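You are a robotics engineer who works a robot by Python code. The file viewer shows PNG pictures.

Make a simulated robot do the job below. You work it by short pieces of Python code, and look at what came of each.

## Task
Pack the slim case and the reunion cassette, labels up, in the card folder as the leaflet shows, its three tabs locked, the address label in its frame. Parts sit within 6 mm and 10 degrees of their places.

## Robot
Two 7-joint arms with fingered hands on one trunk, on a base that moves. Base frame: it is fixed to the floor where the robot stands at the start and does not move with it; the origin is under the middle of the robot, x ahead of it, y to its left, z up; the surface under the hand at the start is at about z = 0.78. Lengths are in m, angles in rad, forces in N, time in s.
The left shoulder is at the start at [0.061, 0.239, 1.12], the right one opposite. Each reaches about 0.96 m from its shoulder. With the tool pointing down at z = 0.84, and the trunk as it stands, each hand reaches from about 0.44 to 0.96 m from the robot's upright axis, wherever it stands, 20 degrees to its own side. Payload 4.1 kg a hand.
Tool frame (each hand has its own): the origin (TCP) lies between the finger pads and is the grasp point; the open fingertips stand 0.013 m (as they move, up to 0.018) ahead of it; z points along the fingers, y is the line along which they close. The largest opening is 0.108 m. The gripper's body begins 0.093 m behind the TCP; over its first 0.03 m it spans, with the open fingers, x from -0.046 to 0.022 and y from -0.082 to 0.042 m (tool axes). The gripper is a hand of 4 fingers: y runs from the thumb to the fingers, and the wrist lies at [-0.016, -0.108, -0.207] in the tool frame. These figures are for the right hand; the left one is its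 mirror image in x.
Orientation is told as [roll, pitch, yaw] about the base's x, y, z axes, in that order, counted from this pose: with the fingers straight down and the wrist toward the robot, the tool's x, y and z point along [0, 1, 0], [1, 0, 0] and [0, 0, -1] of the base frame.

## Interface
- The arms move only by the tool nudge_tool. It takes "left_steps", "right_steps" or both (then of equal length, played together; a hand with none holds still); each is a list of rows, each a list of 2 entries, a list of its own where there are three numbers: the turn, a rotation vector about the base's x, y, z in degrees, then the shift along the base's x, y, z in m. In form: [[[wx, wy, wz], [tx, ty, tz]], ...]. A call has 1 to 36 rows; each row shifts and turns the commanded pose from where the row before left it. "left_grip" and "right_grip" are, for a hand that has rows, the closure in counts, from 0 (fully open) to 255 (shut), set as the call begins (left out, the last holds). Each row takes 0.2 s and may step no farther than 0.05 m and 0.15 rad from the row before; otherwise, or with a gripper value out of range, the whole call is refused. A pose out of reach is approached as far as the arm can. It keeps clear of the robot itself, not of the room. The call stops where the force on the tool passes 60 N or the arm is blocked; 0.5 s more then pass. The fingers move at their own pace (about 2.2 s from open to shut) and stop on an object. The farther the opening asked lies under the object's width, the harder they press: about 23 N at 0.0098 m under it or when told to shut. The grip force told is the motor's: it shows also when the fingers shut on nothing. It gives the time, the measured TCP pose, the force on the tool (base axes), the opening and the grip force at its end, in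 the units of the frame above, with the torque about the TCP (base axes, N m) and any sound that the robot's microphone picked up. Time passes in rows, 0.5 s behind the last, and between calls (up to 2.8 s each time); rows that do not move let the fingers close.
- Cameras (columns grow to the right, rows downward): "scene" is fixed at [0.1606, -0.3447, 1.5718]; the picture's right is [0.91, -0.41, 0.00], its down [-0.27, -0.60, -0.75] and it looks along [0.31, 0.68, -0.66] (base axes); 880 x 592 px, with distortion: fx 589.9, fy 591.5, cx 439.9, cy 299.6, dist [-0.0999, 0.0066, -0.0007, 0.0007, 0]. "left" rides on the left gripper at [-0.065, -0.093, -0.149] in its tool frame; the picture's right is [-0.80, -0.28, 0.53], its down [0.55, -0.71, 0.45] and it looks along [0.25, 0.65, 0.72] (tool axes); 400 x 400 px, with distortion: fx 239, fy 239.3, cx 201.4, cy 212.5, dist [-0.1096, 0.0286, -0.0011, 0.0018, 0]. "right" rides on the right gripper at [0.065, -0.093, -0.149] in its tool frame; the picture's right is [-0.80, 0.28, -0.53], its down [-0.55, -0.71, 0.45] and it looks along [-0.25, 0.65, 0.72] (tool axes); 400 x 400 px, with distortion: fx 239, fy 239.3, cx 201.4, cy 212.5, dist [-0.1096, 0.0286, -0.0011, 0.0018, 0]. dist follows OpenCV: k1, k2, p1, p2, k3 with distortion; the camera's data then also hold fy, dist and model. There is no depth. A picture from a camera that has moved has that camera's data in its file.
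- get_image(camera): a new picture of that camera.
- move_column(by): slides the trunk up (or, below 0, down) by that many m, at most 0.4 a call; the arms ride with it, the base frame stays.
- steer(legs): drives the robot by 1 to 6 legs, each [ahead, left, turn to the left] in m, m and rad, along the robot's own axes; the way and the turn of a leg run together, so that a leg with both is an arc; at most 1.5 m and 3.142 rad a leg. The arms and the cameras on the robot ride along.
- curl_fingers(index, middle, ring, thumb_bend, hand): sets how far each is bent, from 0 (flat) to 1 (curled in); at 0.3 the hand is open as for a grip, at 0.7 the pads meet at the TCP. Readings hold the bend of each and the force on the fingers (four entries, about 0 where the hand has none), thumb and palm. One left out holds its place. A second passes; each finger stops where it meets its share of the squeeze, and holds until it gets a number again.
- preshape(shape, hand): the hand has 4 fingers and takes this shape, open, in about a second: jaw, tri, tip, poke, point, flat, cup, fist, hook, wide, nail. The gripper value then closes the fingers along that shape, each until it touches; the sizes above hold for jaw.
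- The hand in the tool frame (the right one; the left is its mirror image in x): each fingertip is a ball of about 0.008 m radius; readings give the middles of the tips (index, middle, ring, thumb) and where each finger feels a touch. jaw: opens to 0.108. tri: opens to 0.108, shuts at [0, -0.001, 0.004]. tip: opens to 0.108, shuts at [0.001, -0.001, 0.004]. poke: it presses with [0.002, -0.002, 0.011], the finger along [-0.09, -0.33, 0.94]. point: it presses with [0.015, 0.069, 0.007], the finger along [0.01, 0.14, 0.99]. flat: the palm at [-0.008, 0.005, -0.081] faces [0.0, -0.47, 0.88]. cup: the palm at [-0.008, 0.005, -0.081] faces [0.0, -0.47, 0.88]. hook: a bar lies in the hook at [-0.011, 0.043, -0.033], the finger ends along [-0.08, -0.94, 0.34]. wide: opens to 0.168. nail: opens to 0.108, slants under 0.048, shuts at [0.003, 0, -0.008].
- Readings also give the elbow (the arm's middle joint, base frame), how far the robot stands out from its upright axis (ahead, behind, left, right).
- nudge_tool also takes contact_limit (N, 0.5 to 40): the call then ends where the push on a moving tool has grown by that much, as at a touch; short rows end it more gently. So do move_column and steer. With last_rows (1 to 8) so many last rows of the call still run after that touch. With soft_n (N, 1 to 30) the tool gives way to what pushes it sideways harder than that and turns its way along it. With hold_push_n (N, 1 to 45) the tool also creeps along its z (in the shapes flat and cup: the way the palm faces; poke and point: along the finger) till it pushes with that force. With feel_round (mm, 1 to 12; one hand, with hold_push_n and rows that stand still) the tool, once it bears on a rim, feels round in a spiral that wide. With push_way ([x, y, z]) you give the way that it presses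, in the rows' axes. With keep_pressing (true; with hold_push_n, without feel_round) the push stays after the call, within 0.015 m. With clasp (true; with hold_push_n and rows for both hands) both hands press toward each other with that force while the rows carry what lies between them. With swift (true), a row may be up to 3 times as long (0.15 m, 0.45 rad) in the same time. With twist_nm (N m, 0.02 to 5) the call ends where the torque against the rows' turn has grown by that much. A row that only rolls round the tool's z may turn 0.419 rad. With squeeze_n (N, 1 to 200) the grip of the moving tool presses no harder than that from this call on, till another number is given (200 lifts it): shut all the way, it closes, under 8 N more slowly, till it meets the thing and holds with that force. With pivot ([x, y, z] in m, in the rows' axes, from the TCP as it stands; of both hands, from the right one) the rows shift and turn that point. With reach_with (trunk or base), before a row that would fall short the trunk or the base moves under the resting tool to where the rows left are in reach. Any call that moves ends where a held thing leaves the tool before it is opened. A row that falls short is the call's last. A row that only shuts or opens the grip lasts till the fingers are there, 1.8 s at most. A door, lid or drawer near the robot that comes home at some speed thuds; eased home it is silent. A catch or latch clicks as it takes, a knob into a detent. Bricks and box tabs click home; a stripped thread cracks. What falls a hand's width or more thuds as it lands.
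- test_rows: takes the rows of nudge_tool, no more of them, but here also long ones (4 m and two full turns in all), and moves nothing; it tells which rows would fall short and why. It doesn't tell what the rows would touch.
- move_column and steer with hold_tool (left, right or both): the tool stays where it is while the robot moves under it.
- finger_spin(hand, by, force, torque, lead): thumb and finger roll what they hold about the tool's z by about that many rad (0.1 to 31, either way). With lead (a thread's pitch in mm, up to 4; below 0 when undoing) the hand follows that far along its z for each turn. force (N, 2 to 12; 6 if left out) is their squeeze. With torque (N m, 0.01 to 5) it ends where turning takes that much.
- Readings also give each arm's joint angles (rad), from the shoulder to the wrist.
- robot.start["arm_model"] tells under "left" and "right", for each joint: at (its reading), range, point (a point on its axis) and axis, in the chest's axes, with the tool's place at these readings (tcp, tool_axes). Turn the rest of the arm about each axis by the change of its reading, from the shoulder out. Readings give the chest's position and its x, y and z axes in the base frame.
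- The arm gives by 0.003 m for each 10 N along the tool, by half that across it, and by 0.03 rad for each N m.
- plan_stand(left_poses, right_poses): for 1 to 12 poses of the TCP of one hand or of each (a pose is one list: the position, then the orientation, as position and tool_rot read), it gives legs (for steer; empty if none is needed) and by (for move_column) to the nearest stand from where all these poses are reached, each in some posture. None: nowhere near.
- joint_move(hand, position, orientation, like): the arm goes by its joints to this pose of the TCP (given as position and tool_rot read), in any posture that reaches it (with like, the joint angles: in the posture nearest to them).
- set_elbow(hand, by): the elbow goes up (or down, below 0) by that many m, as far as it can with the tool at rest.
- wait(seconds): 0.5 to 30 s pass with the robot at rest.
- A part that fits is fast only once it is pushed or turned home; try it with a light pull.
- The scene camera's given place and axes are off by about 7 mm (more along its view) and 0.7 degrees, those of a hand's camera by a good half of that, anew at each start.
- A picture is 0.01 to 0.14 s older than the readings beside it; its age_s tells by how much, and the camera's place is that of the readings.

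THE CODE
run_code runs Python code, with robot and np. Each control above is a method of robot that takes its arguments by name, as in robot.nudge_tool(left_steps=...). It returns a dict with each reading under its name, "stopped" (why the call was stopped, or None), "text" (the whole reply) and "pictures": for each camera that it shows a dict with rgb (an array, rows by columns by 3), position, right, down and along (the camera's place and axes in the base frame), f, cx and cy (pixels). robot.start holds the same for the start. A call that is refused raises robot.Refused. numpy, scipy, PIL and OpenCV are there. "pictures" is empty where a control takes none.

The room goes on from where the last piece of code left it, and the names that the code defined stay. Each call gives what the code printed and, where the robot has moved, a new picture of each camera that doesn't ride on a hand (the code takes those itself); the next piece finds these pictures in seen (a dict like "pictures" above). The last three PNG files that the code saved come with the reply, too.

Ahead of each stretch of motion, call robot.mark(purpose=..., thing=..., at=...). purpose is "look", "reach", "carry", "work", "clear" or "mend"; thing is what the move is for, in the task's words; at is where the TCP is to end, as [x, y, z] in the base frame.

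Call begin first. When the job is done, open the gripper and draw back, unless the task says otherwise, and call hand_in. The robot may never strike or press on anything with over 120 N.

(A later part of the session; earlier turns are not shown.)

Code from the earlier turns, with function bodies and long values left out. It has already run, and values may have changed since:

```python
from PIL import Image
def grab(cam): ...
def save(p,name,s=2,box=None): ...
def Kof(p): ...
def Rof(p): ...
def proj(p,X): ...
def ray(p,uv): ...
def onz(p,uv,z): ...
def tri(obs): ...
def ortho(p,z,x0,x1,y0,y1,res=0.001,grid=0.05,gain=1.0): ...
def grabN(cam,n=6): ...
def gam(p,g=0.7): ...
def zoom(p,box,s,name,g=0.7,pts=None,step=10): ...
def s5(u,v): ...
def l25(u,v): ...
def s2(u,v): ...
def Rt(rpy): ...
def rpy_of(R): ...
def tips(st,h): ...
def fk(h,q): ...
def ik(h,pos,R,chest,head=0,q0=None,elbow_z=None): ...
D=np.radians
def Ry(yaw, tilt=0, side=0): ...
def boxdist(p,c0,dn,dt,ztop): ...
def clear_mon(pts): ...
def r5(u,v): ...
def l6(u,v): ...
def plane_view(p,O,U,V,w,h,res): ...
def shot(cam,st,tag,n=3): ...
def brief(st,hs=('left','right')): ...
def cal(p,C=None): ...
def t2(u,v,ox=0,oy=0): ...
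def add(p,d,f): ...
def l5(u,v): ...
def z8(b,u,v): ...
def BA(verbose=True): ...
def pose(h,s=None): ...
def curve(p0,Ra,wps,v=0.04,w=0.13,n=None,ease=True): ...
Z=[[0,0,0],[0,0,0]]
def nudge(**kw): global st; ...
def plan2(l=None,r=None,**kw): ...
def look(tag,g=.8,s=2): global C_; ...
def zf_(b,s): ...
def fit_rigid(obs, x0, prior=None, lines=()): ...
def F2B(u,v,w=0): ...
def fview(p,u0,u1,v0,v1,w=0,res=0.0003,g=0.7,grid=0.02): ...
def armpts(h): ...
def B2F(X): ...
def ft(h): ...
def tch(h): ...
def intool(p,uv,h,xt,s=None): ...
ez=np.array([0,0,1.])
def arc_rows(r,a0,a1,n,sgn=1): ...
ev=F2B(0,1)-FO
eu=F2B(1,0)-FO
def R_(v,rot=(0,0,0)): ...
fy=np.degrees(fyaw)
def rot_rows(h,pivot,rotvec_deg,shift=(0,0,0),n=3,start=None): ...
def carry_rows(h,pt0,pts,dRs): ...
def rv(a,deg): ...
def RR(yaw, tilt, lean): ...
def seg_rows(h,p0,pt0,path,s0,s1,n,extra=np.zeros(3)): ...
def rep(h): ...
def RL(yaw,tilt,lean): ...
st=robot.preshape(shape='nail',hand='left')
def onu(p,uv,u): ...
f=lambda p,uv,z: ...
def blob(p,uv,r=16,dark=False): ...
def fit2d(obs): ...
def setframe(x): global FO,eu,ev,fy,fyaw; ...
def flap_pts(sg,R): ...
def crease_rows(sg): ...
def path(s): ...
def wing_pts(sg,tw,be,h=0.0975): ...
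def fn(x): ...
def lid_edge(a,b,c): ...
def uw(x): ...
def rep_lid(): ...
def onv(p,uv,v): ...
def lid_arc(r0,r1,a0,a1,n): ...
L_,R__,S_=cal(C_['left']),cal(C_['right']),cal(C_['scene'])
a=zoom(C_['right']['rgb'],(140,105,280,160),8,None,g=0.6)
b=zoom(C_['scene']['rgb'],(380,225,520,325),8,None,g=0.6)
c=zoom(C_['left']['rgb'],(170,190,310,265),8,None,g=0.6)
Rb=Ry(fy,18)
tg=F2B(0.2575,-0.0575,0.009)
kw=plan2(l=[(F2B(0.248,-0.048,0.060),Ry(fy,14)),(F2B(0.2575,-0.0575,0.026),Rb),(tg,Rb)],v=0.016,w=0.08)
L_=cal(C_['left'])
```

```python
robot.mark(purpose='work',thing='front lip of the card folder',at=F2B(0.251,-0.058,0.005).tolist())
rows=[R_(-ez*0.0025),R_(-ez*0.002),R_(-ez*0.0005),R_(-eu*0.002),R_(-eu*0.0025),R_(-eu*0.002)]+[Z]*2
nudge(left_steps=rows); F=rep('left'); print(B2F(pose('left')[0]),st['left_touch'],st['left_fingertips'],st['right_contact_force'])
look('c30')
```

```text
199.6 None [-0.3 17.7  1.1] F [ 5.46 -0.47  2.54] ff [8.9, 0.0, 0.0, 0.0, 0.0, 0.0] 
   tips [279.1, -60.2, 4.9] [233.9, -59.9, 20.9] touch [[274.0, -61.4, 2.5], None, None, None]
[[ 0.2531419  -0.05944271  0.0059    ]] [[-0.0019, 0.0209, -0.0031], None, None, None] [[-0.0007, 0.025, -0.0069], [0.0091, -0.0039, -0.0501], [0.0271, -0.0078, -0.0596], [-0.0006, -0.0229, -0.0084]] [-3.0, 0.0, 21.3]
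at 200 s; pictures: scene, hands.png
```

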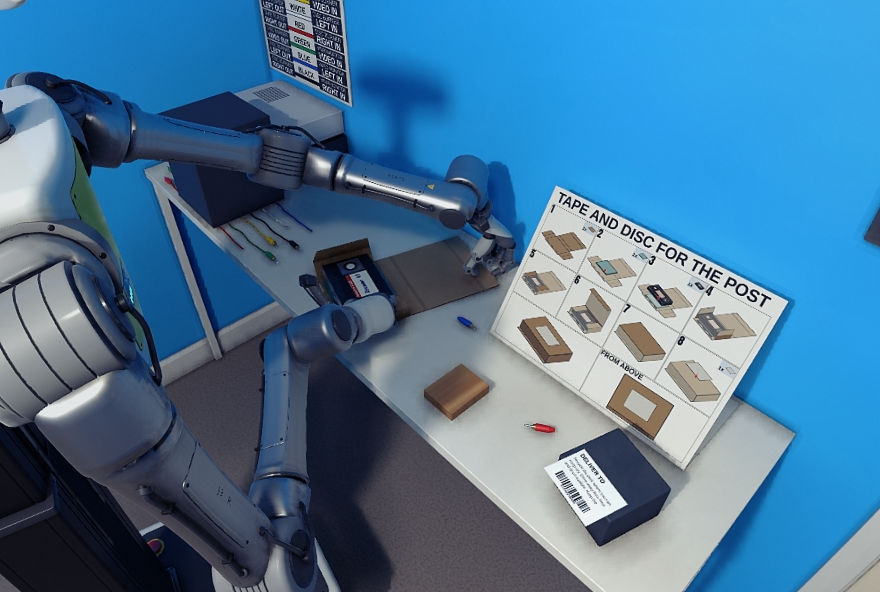

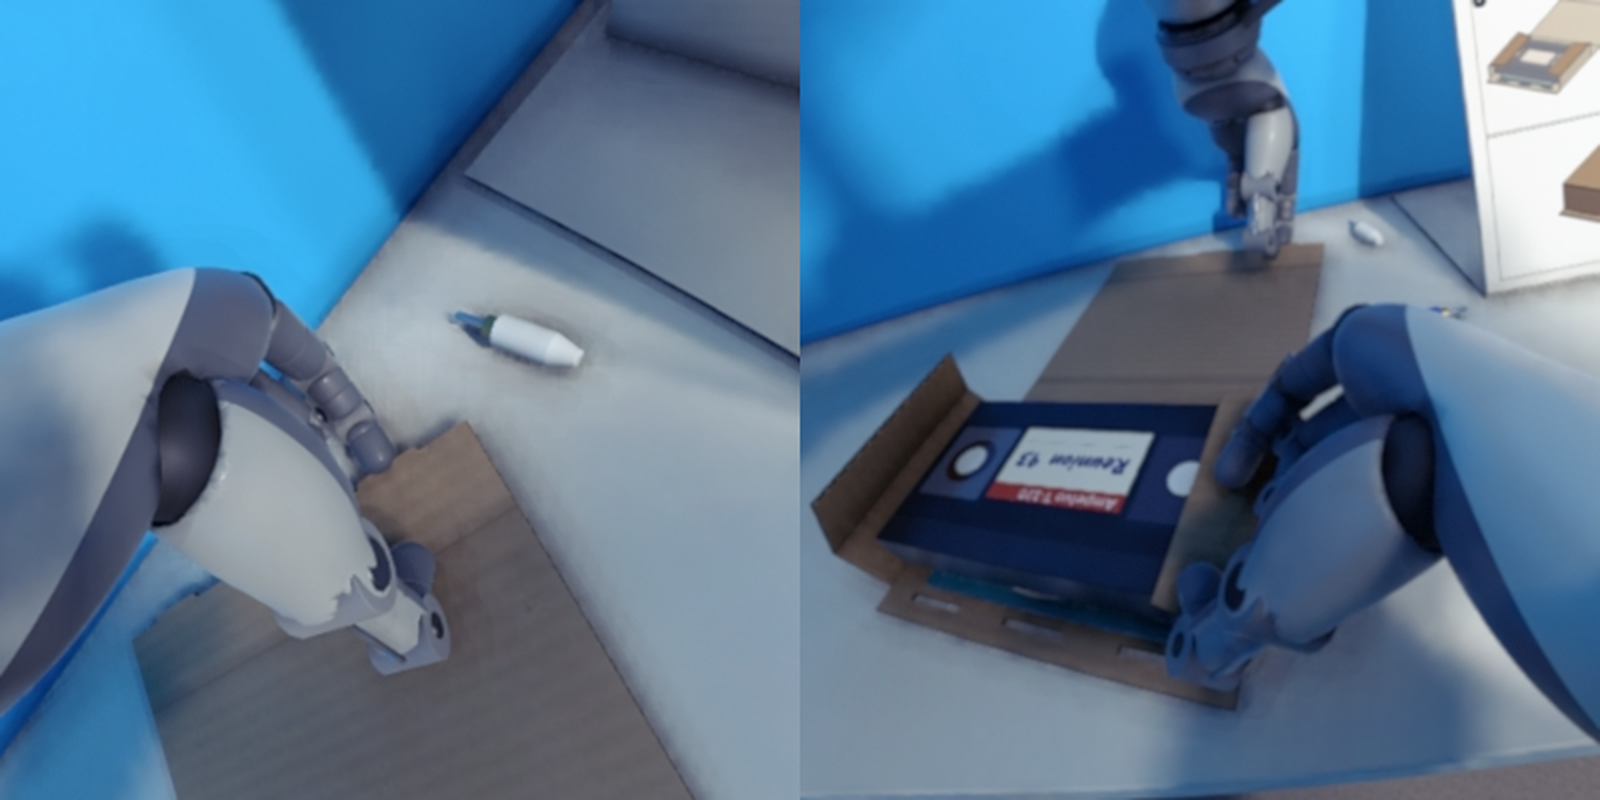

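```python
def off(tau,y,z):  # tool (y,z) -> folder (u,w) at tilt tau, mm
    t=D(tau); return np.array([y*np.cos(t)-z*np.sin(t),-y*np.sin(t)-z*np.cos(t)])
Mt=(17.3,-5.5); Nt=(-19.7,1.2); Ku=235.5
def phaseB(tau):
    k=np.clip((11-tau)/24,0,1); hc=6-7.8*k; pen=1.5*np.clip((11-tau)/8,0,1)
    w=hc+1-pen-off(tau,*Nt)[1]; mw=w+off(tau,*Mt)[1]; r=31.5+1.0*np.clip((-tau-5)/15,0,1)
    mu=Ku+np.sqrt(r*r-(mw-hc)**2); return np.array([mu-off(tau,*Mt)[0],w]),np.degrees(np.arcsin((mw-hc)/r))
taus=[18,15,11.5]+list(np.linspace(8,-20,9))
P=[np.array([250.7,5.0]),np.array([267.5,7.0])-off(15,*Mt),np.array([267.0,7.8])-off(11.5,*Mt)]+[phaseB(t)[0] for t in taus[3:]]
for t,p in zip(taus,P): print(round(t,1),p.round(1),'M',(p+off(t,*Mt)).round(1),'nail',(p+off(t,*Nt)).round(1),round(phaseB(t)[1],1))
rowsB=[R_(uw((P[i+1]-P[i])/1000),rot=(ev*(taus[i+1]-taus[i])).tolist()) for i in range(len(P)-1)]
print(robot.test_rows(left_steps=rowsB)['text'])
```

```text
18 [250.7   5. ] M [268.9   4.9] nail [231.6   9.9] -7.4
15 [249.4   6.2] M [267.5   7. ] nail [230.   10.1] -3.8
11.5 [249.    5.9] M [267.    7.8] nail [229.4   8.6] 0.3
8.0 [249.    3.9] M [266.9   6.9] nail [229.4   5.5] 3.5
4.5 [249.1   3.3] M [266.8   7.4] nail [229.4   3.7] 6.5
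1.0 [249.1   3.1] M [266.5   8.3] nail [229.4   2.2] 10.2
-2.5 [249.    3.2] M [266.    9.4] nail [229.3   1.1] 14.4
-6.0 [248.8   3.2] M [265.4  10.5] nail [229.3  -0. ] 18.5
-9.5 [248.7   3.3] M [264.9  11.6] nail [229.5  -1.2] 22.6
-13.0 [248.5   3.3] M [264.1  12.6] nail [229.6  -2.3] 26.6
-16.5 [248.2   4.4] M [263.3  14.6] nail [229.7  -2.3] 30.6
-20.0 [247.9   5.6] M [262.3  16.7] nail [229.8  -2.3] 34.6
every row is in reach
left fingertips at the last pose, as now bent (base frame): [[0.655, 0.498, 0.802], [0.612, 0.508, 0.833], [0.605, 0.526, 0.84], [0.608, 0.498, 0.787]]
at 200 s; pictures: scene
```

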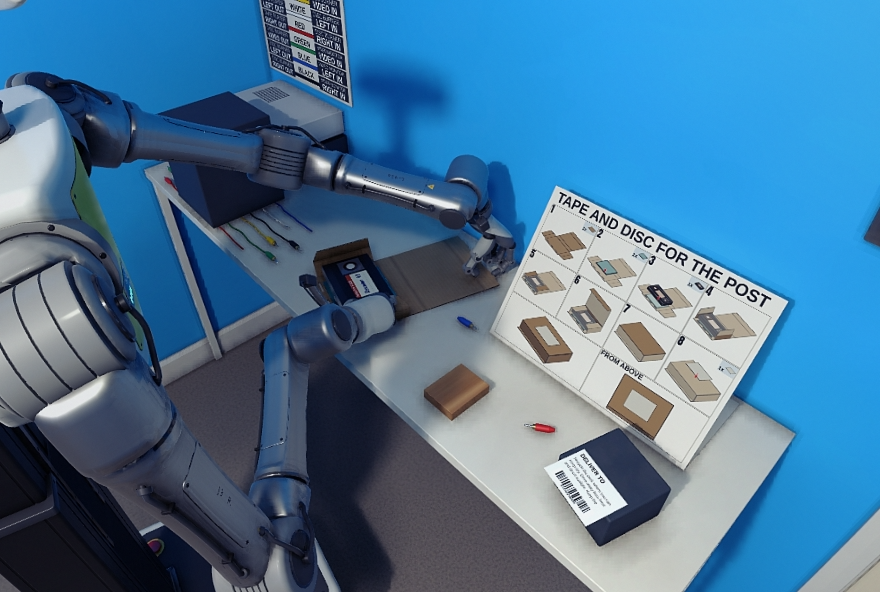

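```python
robot.mark(purpose='work',thing='front lip of the card folder',at=F2B(0.250,-0.059,0.0065).tolist())
nudge(left_steps=rowsB[:7]+[Z]*2); F=rep('left'); print(st['right_contact_force'])
if st['left_finger forces'][0]>2.5:
    nudge(left_steps=rowsB[7:]+[Z]*2); F=rep('left'); print(st['right_contact_force'])
print(B2F(pose('left')[0])); look('c31')
```

```text
201.9 None [-0.3 -6.2  1.1] F [9.   0.89 1.12] ff [9.3, 0.1, 0.1, 0.1, 1.7, 0.0] 
   tips [276.4, -59.4, 12.3] [228.6, -59.1, 8.6] touch [[274.8, -54.3, 4.5], None, None, [231.6, -63.3, 0.4]]
[-3.0, -2.2, 23.1]
203.6 None [ -0.3 -20.    1.1] F [1.76 1.86 6.49] ff [0.0, 0.1, 0.1, 0.0, 7.1, 0.0] 
   tips [268.2, -59.7, 22.3] [225.6, -59.1, 7.3] touch [None, None, None, [223.6, -63.3, 0.1]]
[-2.5, -0.6, 21.0]
[[ 0.24965197 -0.05896274  0.0068    ]]
at 204 s; pictures: scene, hands.png
```

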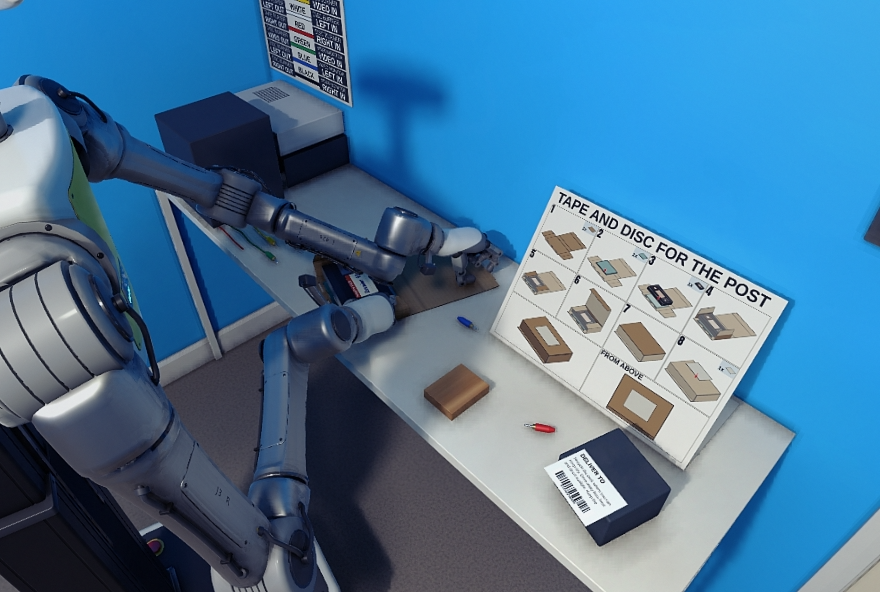

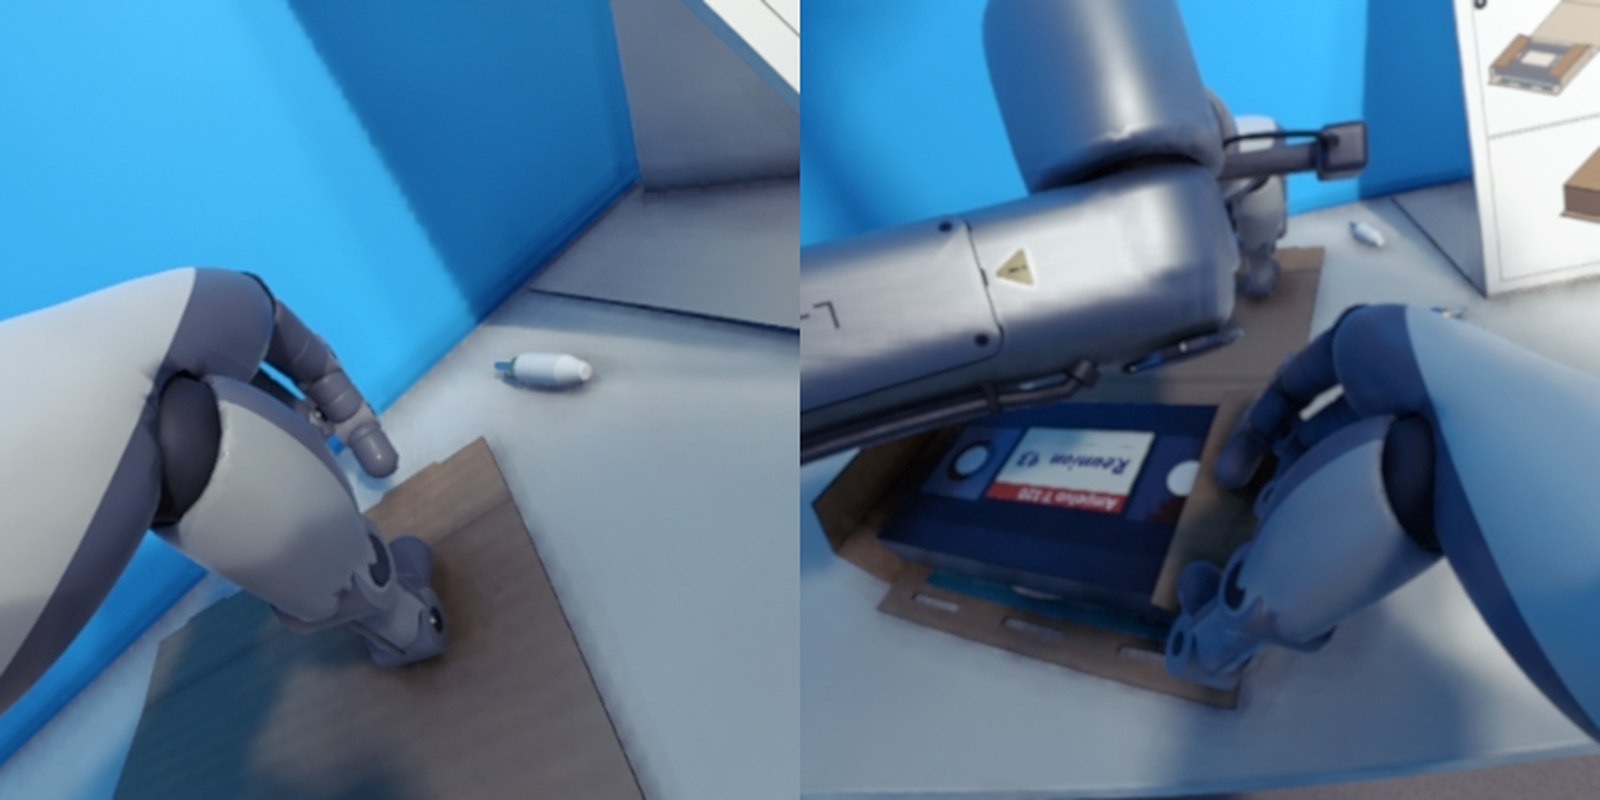

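```python
Rb=Ry(fy,17)
tg=F2B(0.2585,-0.0585,0.008)
kw=plan2(l=[(F2B(0.254,-0.0585,0.017),Ry(fy,-6)),(F2B(0.2595,-0.0585,0.016),Ry(fy,10)),(tg,Rb)],v=0.012,w=0.11)
robot.mark(purpose='mend',thing='lid of the card folder',at=tg.tolist())
nudge(**kw); rep('left'); print(B2F(pose('left')[0]))
look('c32')
L_,R__,S_=cal(C_['left']),cal(C_['right']),cal(C_['scene'])
a=zoom(C_['right']['rgb'],(140,105,280,160),8,None,g=0.6); c=zoom(C_['left']['rgb'],(150,195,290,275),8,None,g=0.6)
Image.fromarray(np.vstack([a,c])).save('a.png')
```

```text
205.5 None [ 0.2 16.8  1.3] F [0.5 0.  0. ] ff [0.3, 0.0, 0.0, 0.0, 0.1, 0.1] 
   tips [280.4, -60.4, 5.1] [235.5, -58.5, 20.1] touch []
[[ 0.25616857 -0.05831166  0.005     ]]
at 205 s; pictures: scene, hands.png, a.png
```

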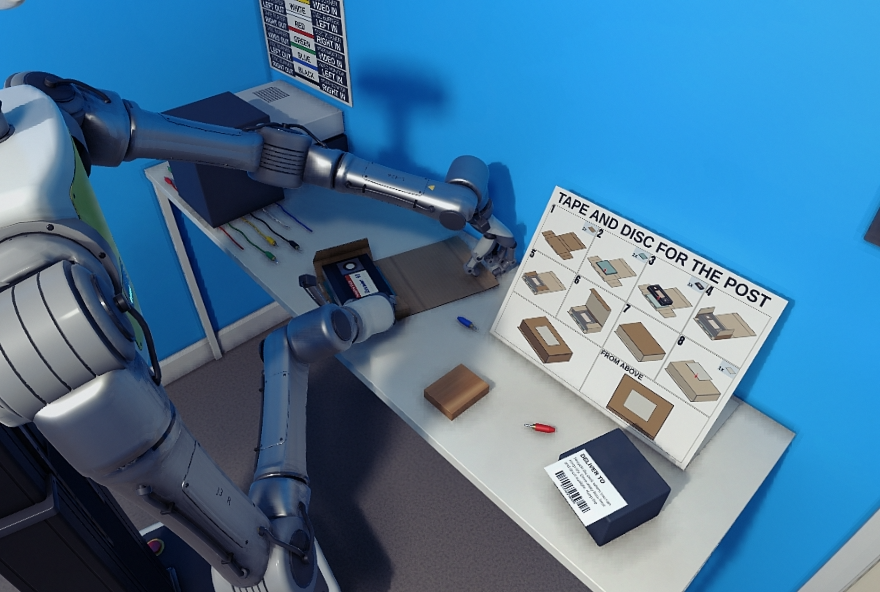

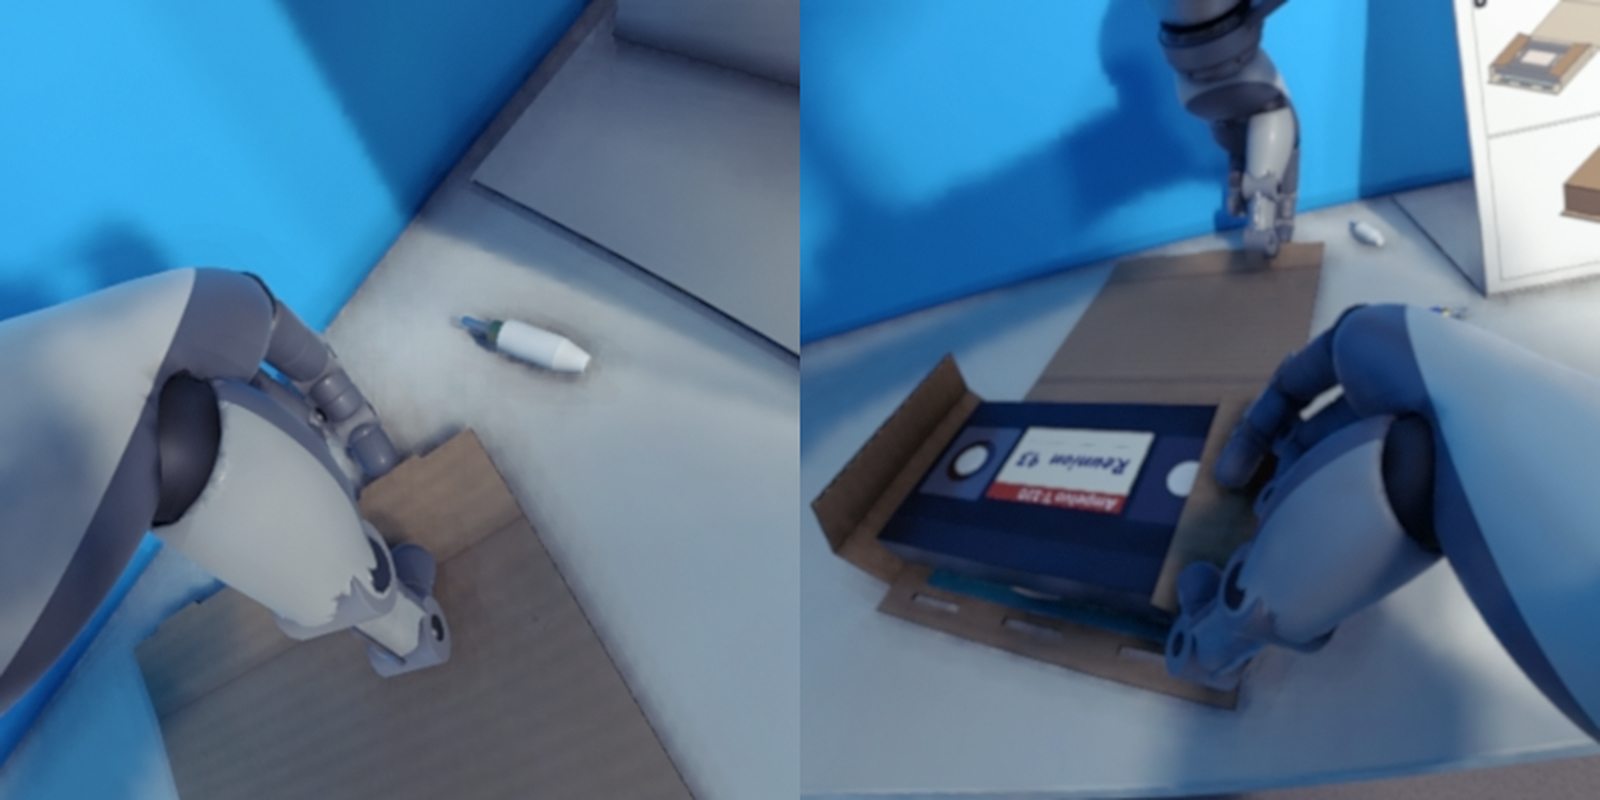

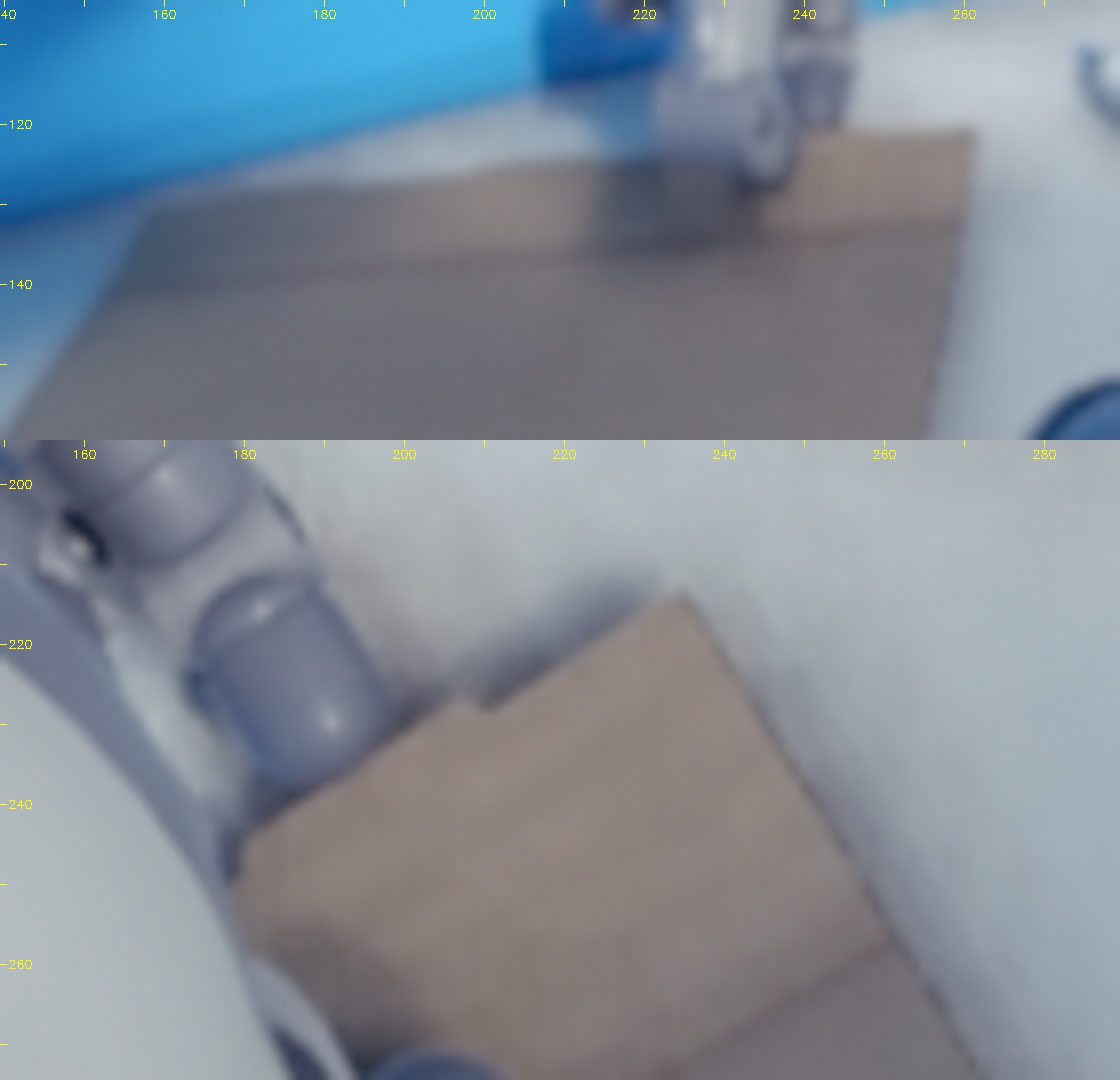

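```python
robot.mark(purpose='work',thing='lid of the card folder',at=F2B(0.24,-0.0585,0.05).tolist())
nudge(left_steps=[R_(-eu*0.002),R_(-eu*0.0025),R_(-eu*0.002+ez*0.001),R_(-eu*0.0005+ez*0.002)]+[Z]*2); r=rep_lid(); print(st['left_touch'],st['left_fingertips'][0])
```

```text
207.1 chord 2.5 r 207.0 Fr 6.29 Ft -0.08 Fv -0.68 [273.3, -59.7, 7.0] [278.2, -59.7, 7.5] [7.2, 0.0, 0.0, 0.0, 0.0, 0.0] [-3.7, -1.1, 22.4]
[[-0.0009, 0.0211, -0.0052], None, None, None] [-0.0009, 0.0257, -0.007]
at 207 s; pictures: scene
```

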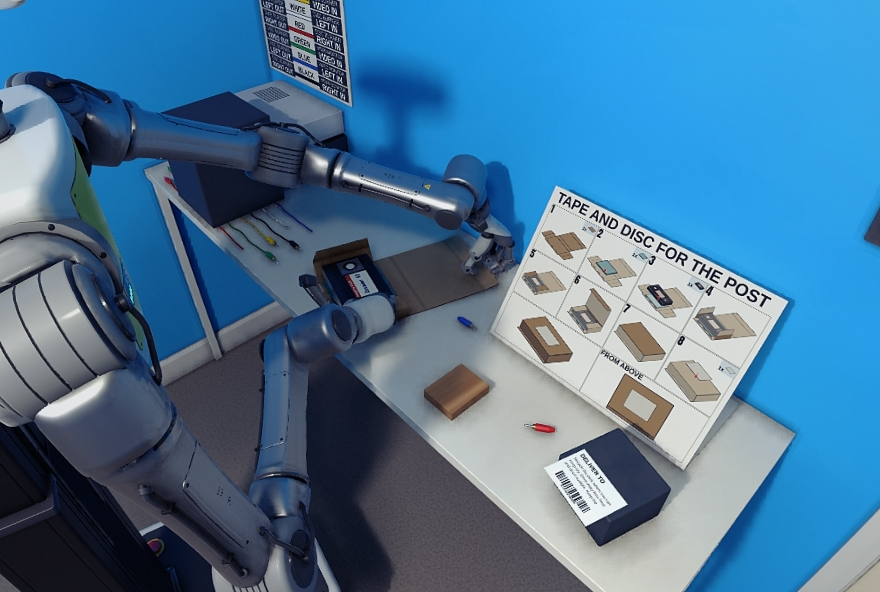

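```python
def r_of(th,a=5):
    bs=np.linspace(0,100,201); ch_=np.minimum(a,bs/2.3)+np.degrees(np.arctan2(170.5*np.sin(D(bs)),36.5+170.5*np.cos(D(bs)))); rr=np.sqrt(36.5**2+170.5**2+2*36.5*170.5*np.cos(D(bs)))
    return np.interp(th,ch_,rr)/1000
def lid_seg(t0,t1,n,dr=0,dtau=0):
    p0,Ra=pose('left'); C0=F2B(*(np.array(tch('left')[0])/1000))
    def path(s):
        t=t0+(t1-t0)*s; r=r_of(t)+dr*min(1,2*s)
        return uw([r*np.cos(D(t))-r_of(t0)*np.cos(D(t0)),r*np.sin(D(t))-r_of(t0)*np.sin(D(t0))]), rv(ev,dtau*s)
    return seg_rows('left',p0,C0,path,0,1,n)
th=2.5; dr=0
robot.mark(purpose='work',thing='lid of the card folder',at=F2B(0.2,-0.0585,0.11).tolist())
for t1,n,dt in [(17,7,0),(31,7,3)]:
    nudge(left_steps=lid_seg(th,t1,n,dr,dt)+[Z]*2); r=rep_lid()
    if r is None: break
    th=np.degrees(r[0]); dr=np.clip((r[1]-7.5)*0.0006,-0.003,0.002)
look('c33')
```

```text
209.0 chord 17.3 r 204.2 Fr 8.97 Ft 0.09 Fv 0.17 [261.5, -60.2, 58.6] [265.8, -59.1, 61.9] [8.6, 0.1, 0.0, 0.0, 0.1, 0.0] [-3.0, -1.0, 22.0]
211.3 chord 31.2 r 202.6 Fr 6.03 Ft 0.47 Fv 0.24 [239.7, -58.5, 103.1] [243.7, -58.9, 105.5] [6.5, 0.0, 0.1, 0.1, 0.0, 0.1] [-3.0, -1.3, 22.7]
at 211 s; pictures: scene, hands.png
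```

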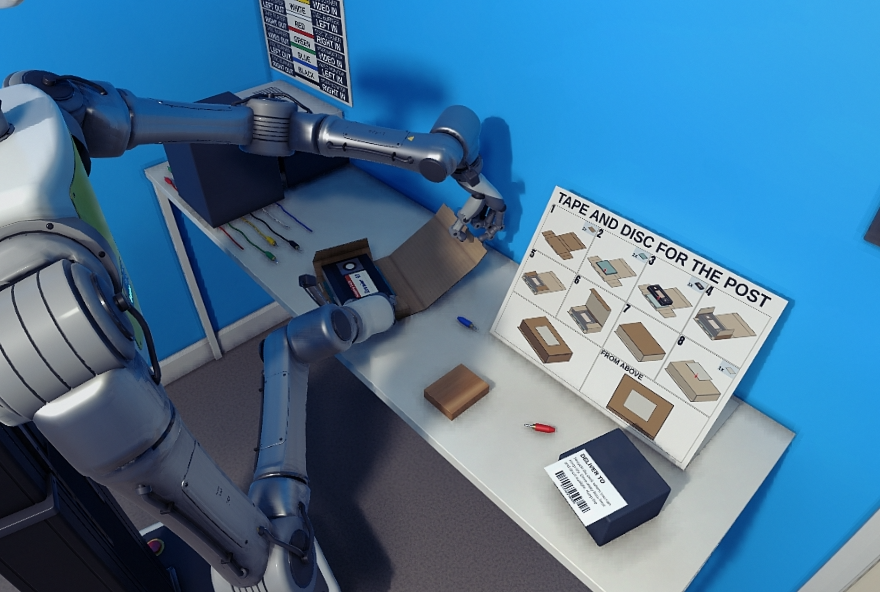

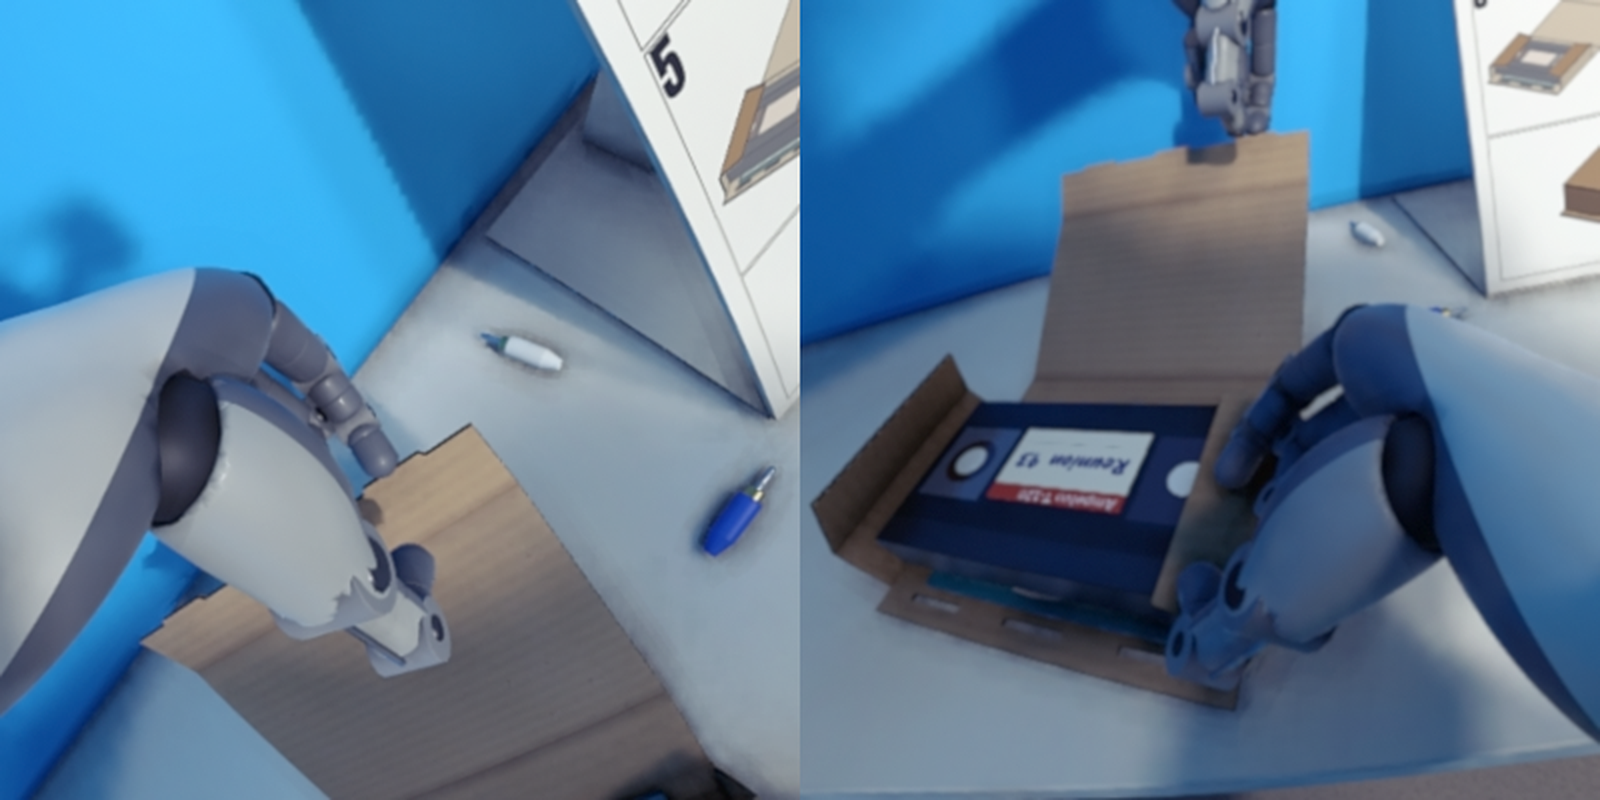

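```python
robot.mark(purpose='work',thing='lid of the card folder',at=F2B(0.18,-0.0585,0.145).tolist())
nudge(left_steps=lid_seg(th,47,9,-0.0012,10)+[Z]*2); r=rep_lid(); print(st['left_touch'],st['left_fingertips'][0],np.degrees(st['left_tool_rot']).round(1),st['left_joint angles'])
look('c34')
```

```text
213.8 chord 47.8 r 194.3 Fr 0.13 Ft 0.36 Fv 0.14 [196.9, -60.0, 142.0] [203.2, -59.6, 139.7] [0.7, 0.1, 0.0, 0.0, 0.1, 0.0] [-3.5, -0.6, 21.5]
[[-0.0011, 0.0164, -0.0065], None, None, None] [-0.0007, 0.023, -0.0077] [ 0.2 29.9  1.3] [1.108, 0.548, -0.981, 1.424, 1.103, -1.592, 0.873]
at 214 s; pictures: scene, hands.png
```

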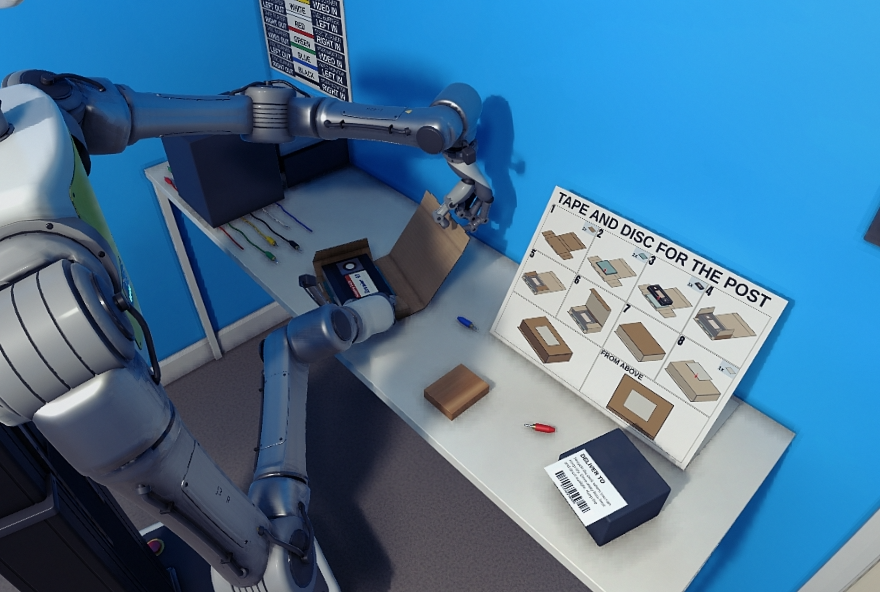

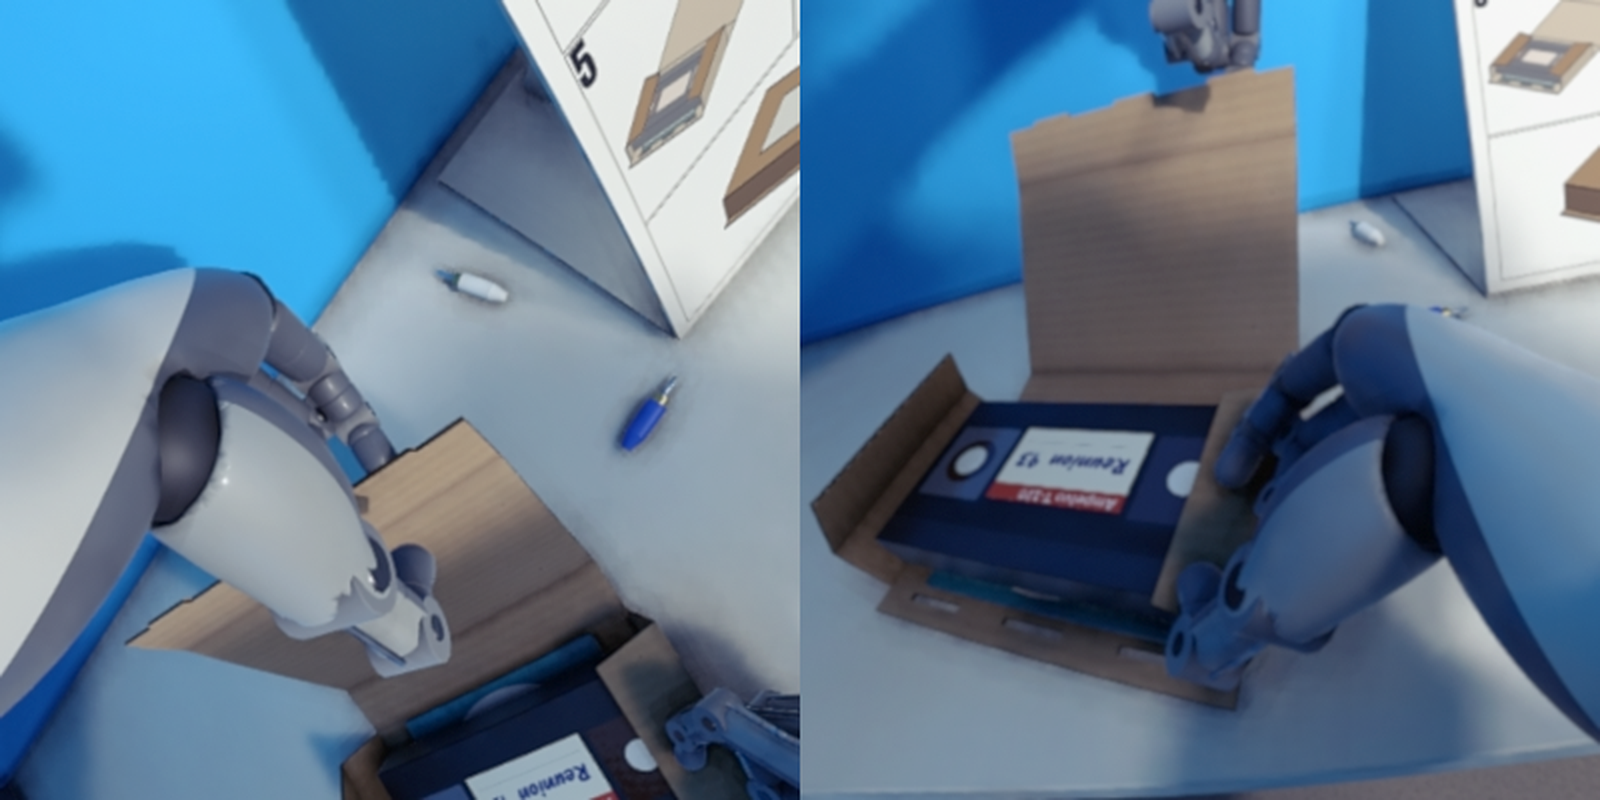

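```python
It=(23.0,-7.5)
def by_index(u,w,tau,v=-0.058,lean=0):
    R=RL(fy,tau,lean); return (F2B(u/1000,v,w/1000)-R@np.array([-0.0007,It[0]/1000,It[1]/1000]),R)
wps=[by_index(213,126,26,-0.0595),by_index(239.3,89.5,15),by_index(259.1,47.6,4),by_index(264,24,1.5),by_index(264.5,8.2,0)]
kw=plan2(l=wps,v=0.014,w=0.08)
print(len(kw['left_steps']))
robot.mark(purpose='work',thing='front lip of the card folder',at=wps[-1][0].tolist())
nudge(left_steps=kw['left_steps']+[Z]*2); F=rep('left'); print(st['right_contact_force'],st['left_touch'])
look('c35')
```

```text
14
217.5 None [-0.2  0.6  1.4] F [ 1.83 -0.18  2.28] ff [3.9, 0.0, 0.0, 0.0, 5.7, 0.1] 
   tips [264.6, -57.4, 9.6] [217.6, -55.9, 10.8] touch [[267.9, -57.3, 17.8], None, None, [220.9, -61.0, 2.2]]
[-3.2, -0.4, 21.4] [[-0.0013, 0.0273, -0.0163], None, None, [-0.0049, -0.0195, -0.0002]]
at 217 s; pictures: scene, hands.png
```

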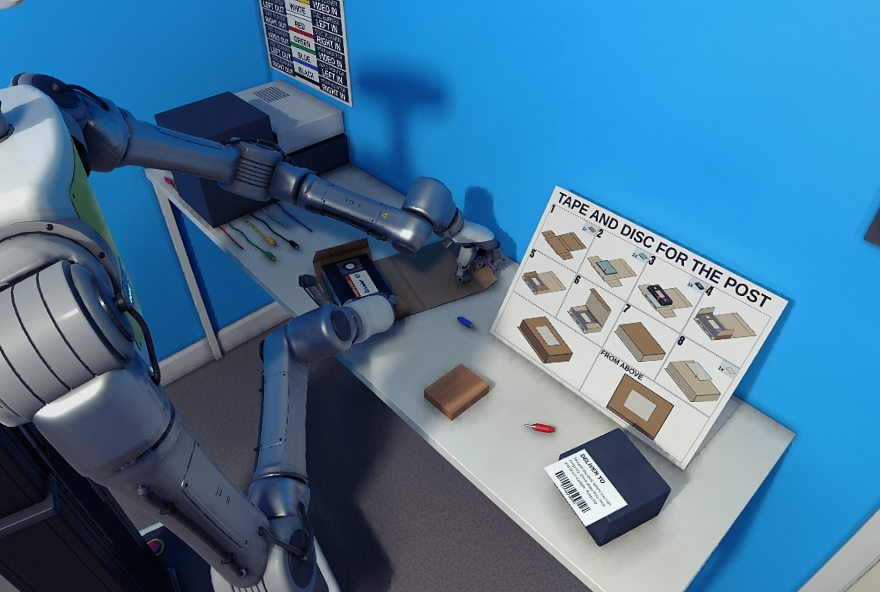

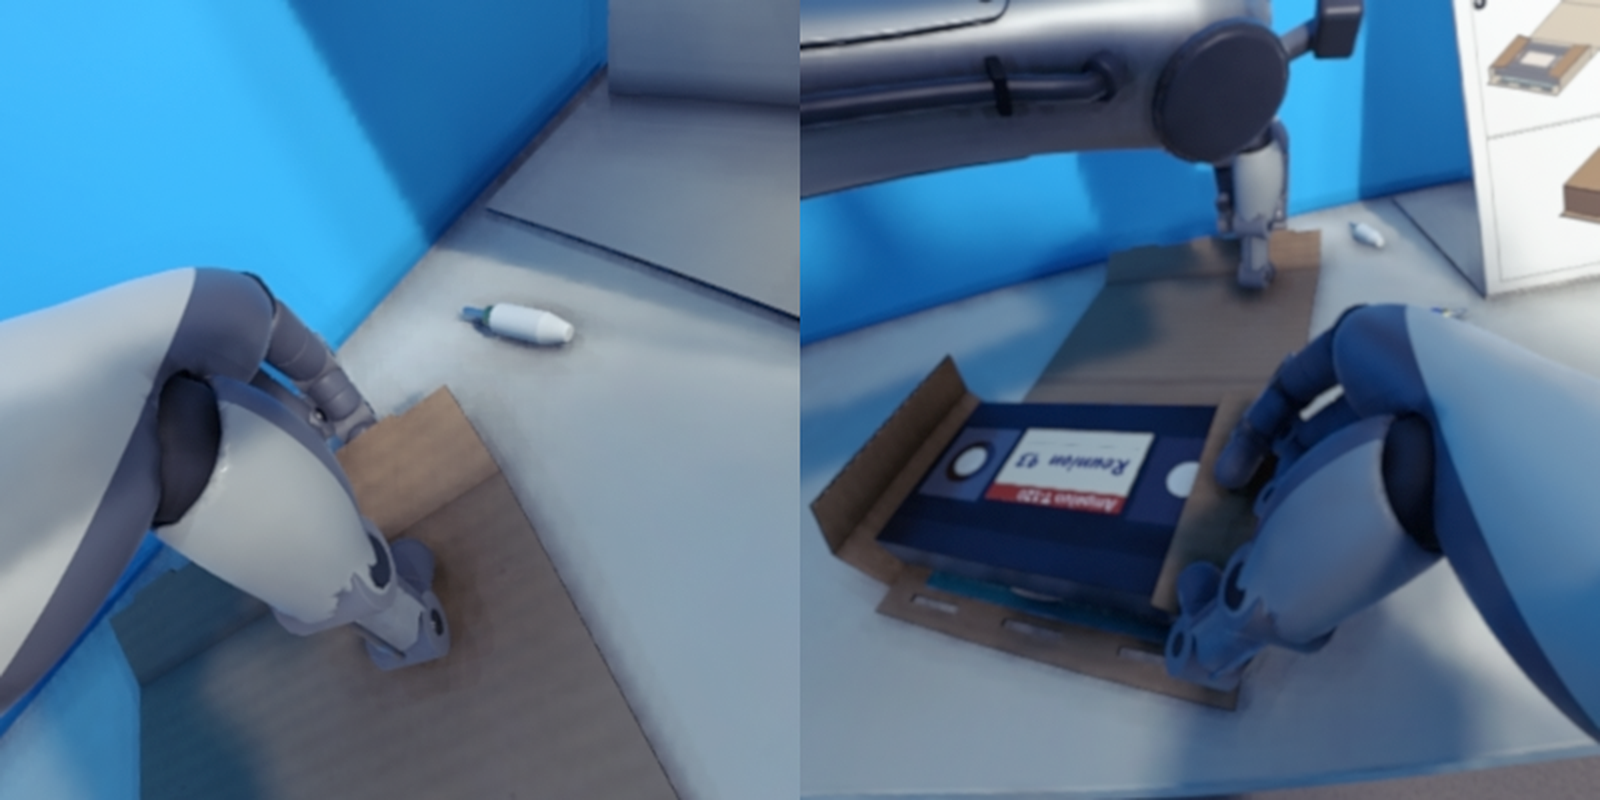

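```python
def from_cmd(wp0,wps,**kw): return curve(wp0[0],wp0[1],wps,**kw)
w2=[by_index(252,14.2,-8),by_index(241,20,-16),by_index(233,22.6,-20)]
rows=from_cmd(wps[-1],w2,v=0.005,w=0.06)
print(len(rows))
robot.mark(purpose='work',thing='front lip of the card folder',at=w2[-1][0].tolist())
nudge(left_steps=rows+[Z]*2); F=rep('left'); print(st['right_contact_force'],st['left_touch'])
look('c36')
```

```text
7
219.8 None [ -0.2 -19.8   1.7] F [5.99 0.6  2.45] ff [3.8, 0.0, 0.1, 0.0, 3.1, 0.0] 
   tips [232.5, -57.4, 23.2] [189.5, -56.9, 8.7] touch [[228.0, -57.0, 21.4], None, None, [187.8, -59.5, -0.8]]
[-4.1, -0.6, 21.7] [[-0.0006, 0.0168, -0.0079], None, None, [-0.0027, -0.0286, -0.0006]]
at 220 s; pictures: scene, hands.png
```

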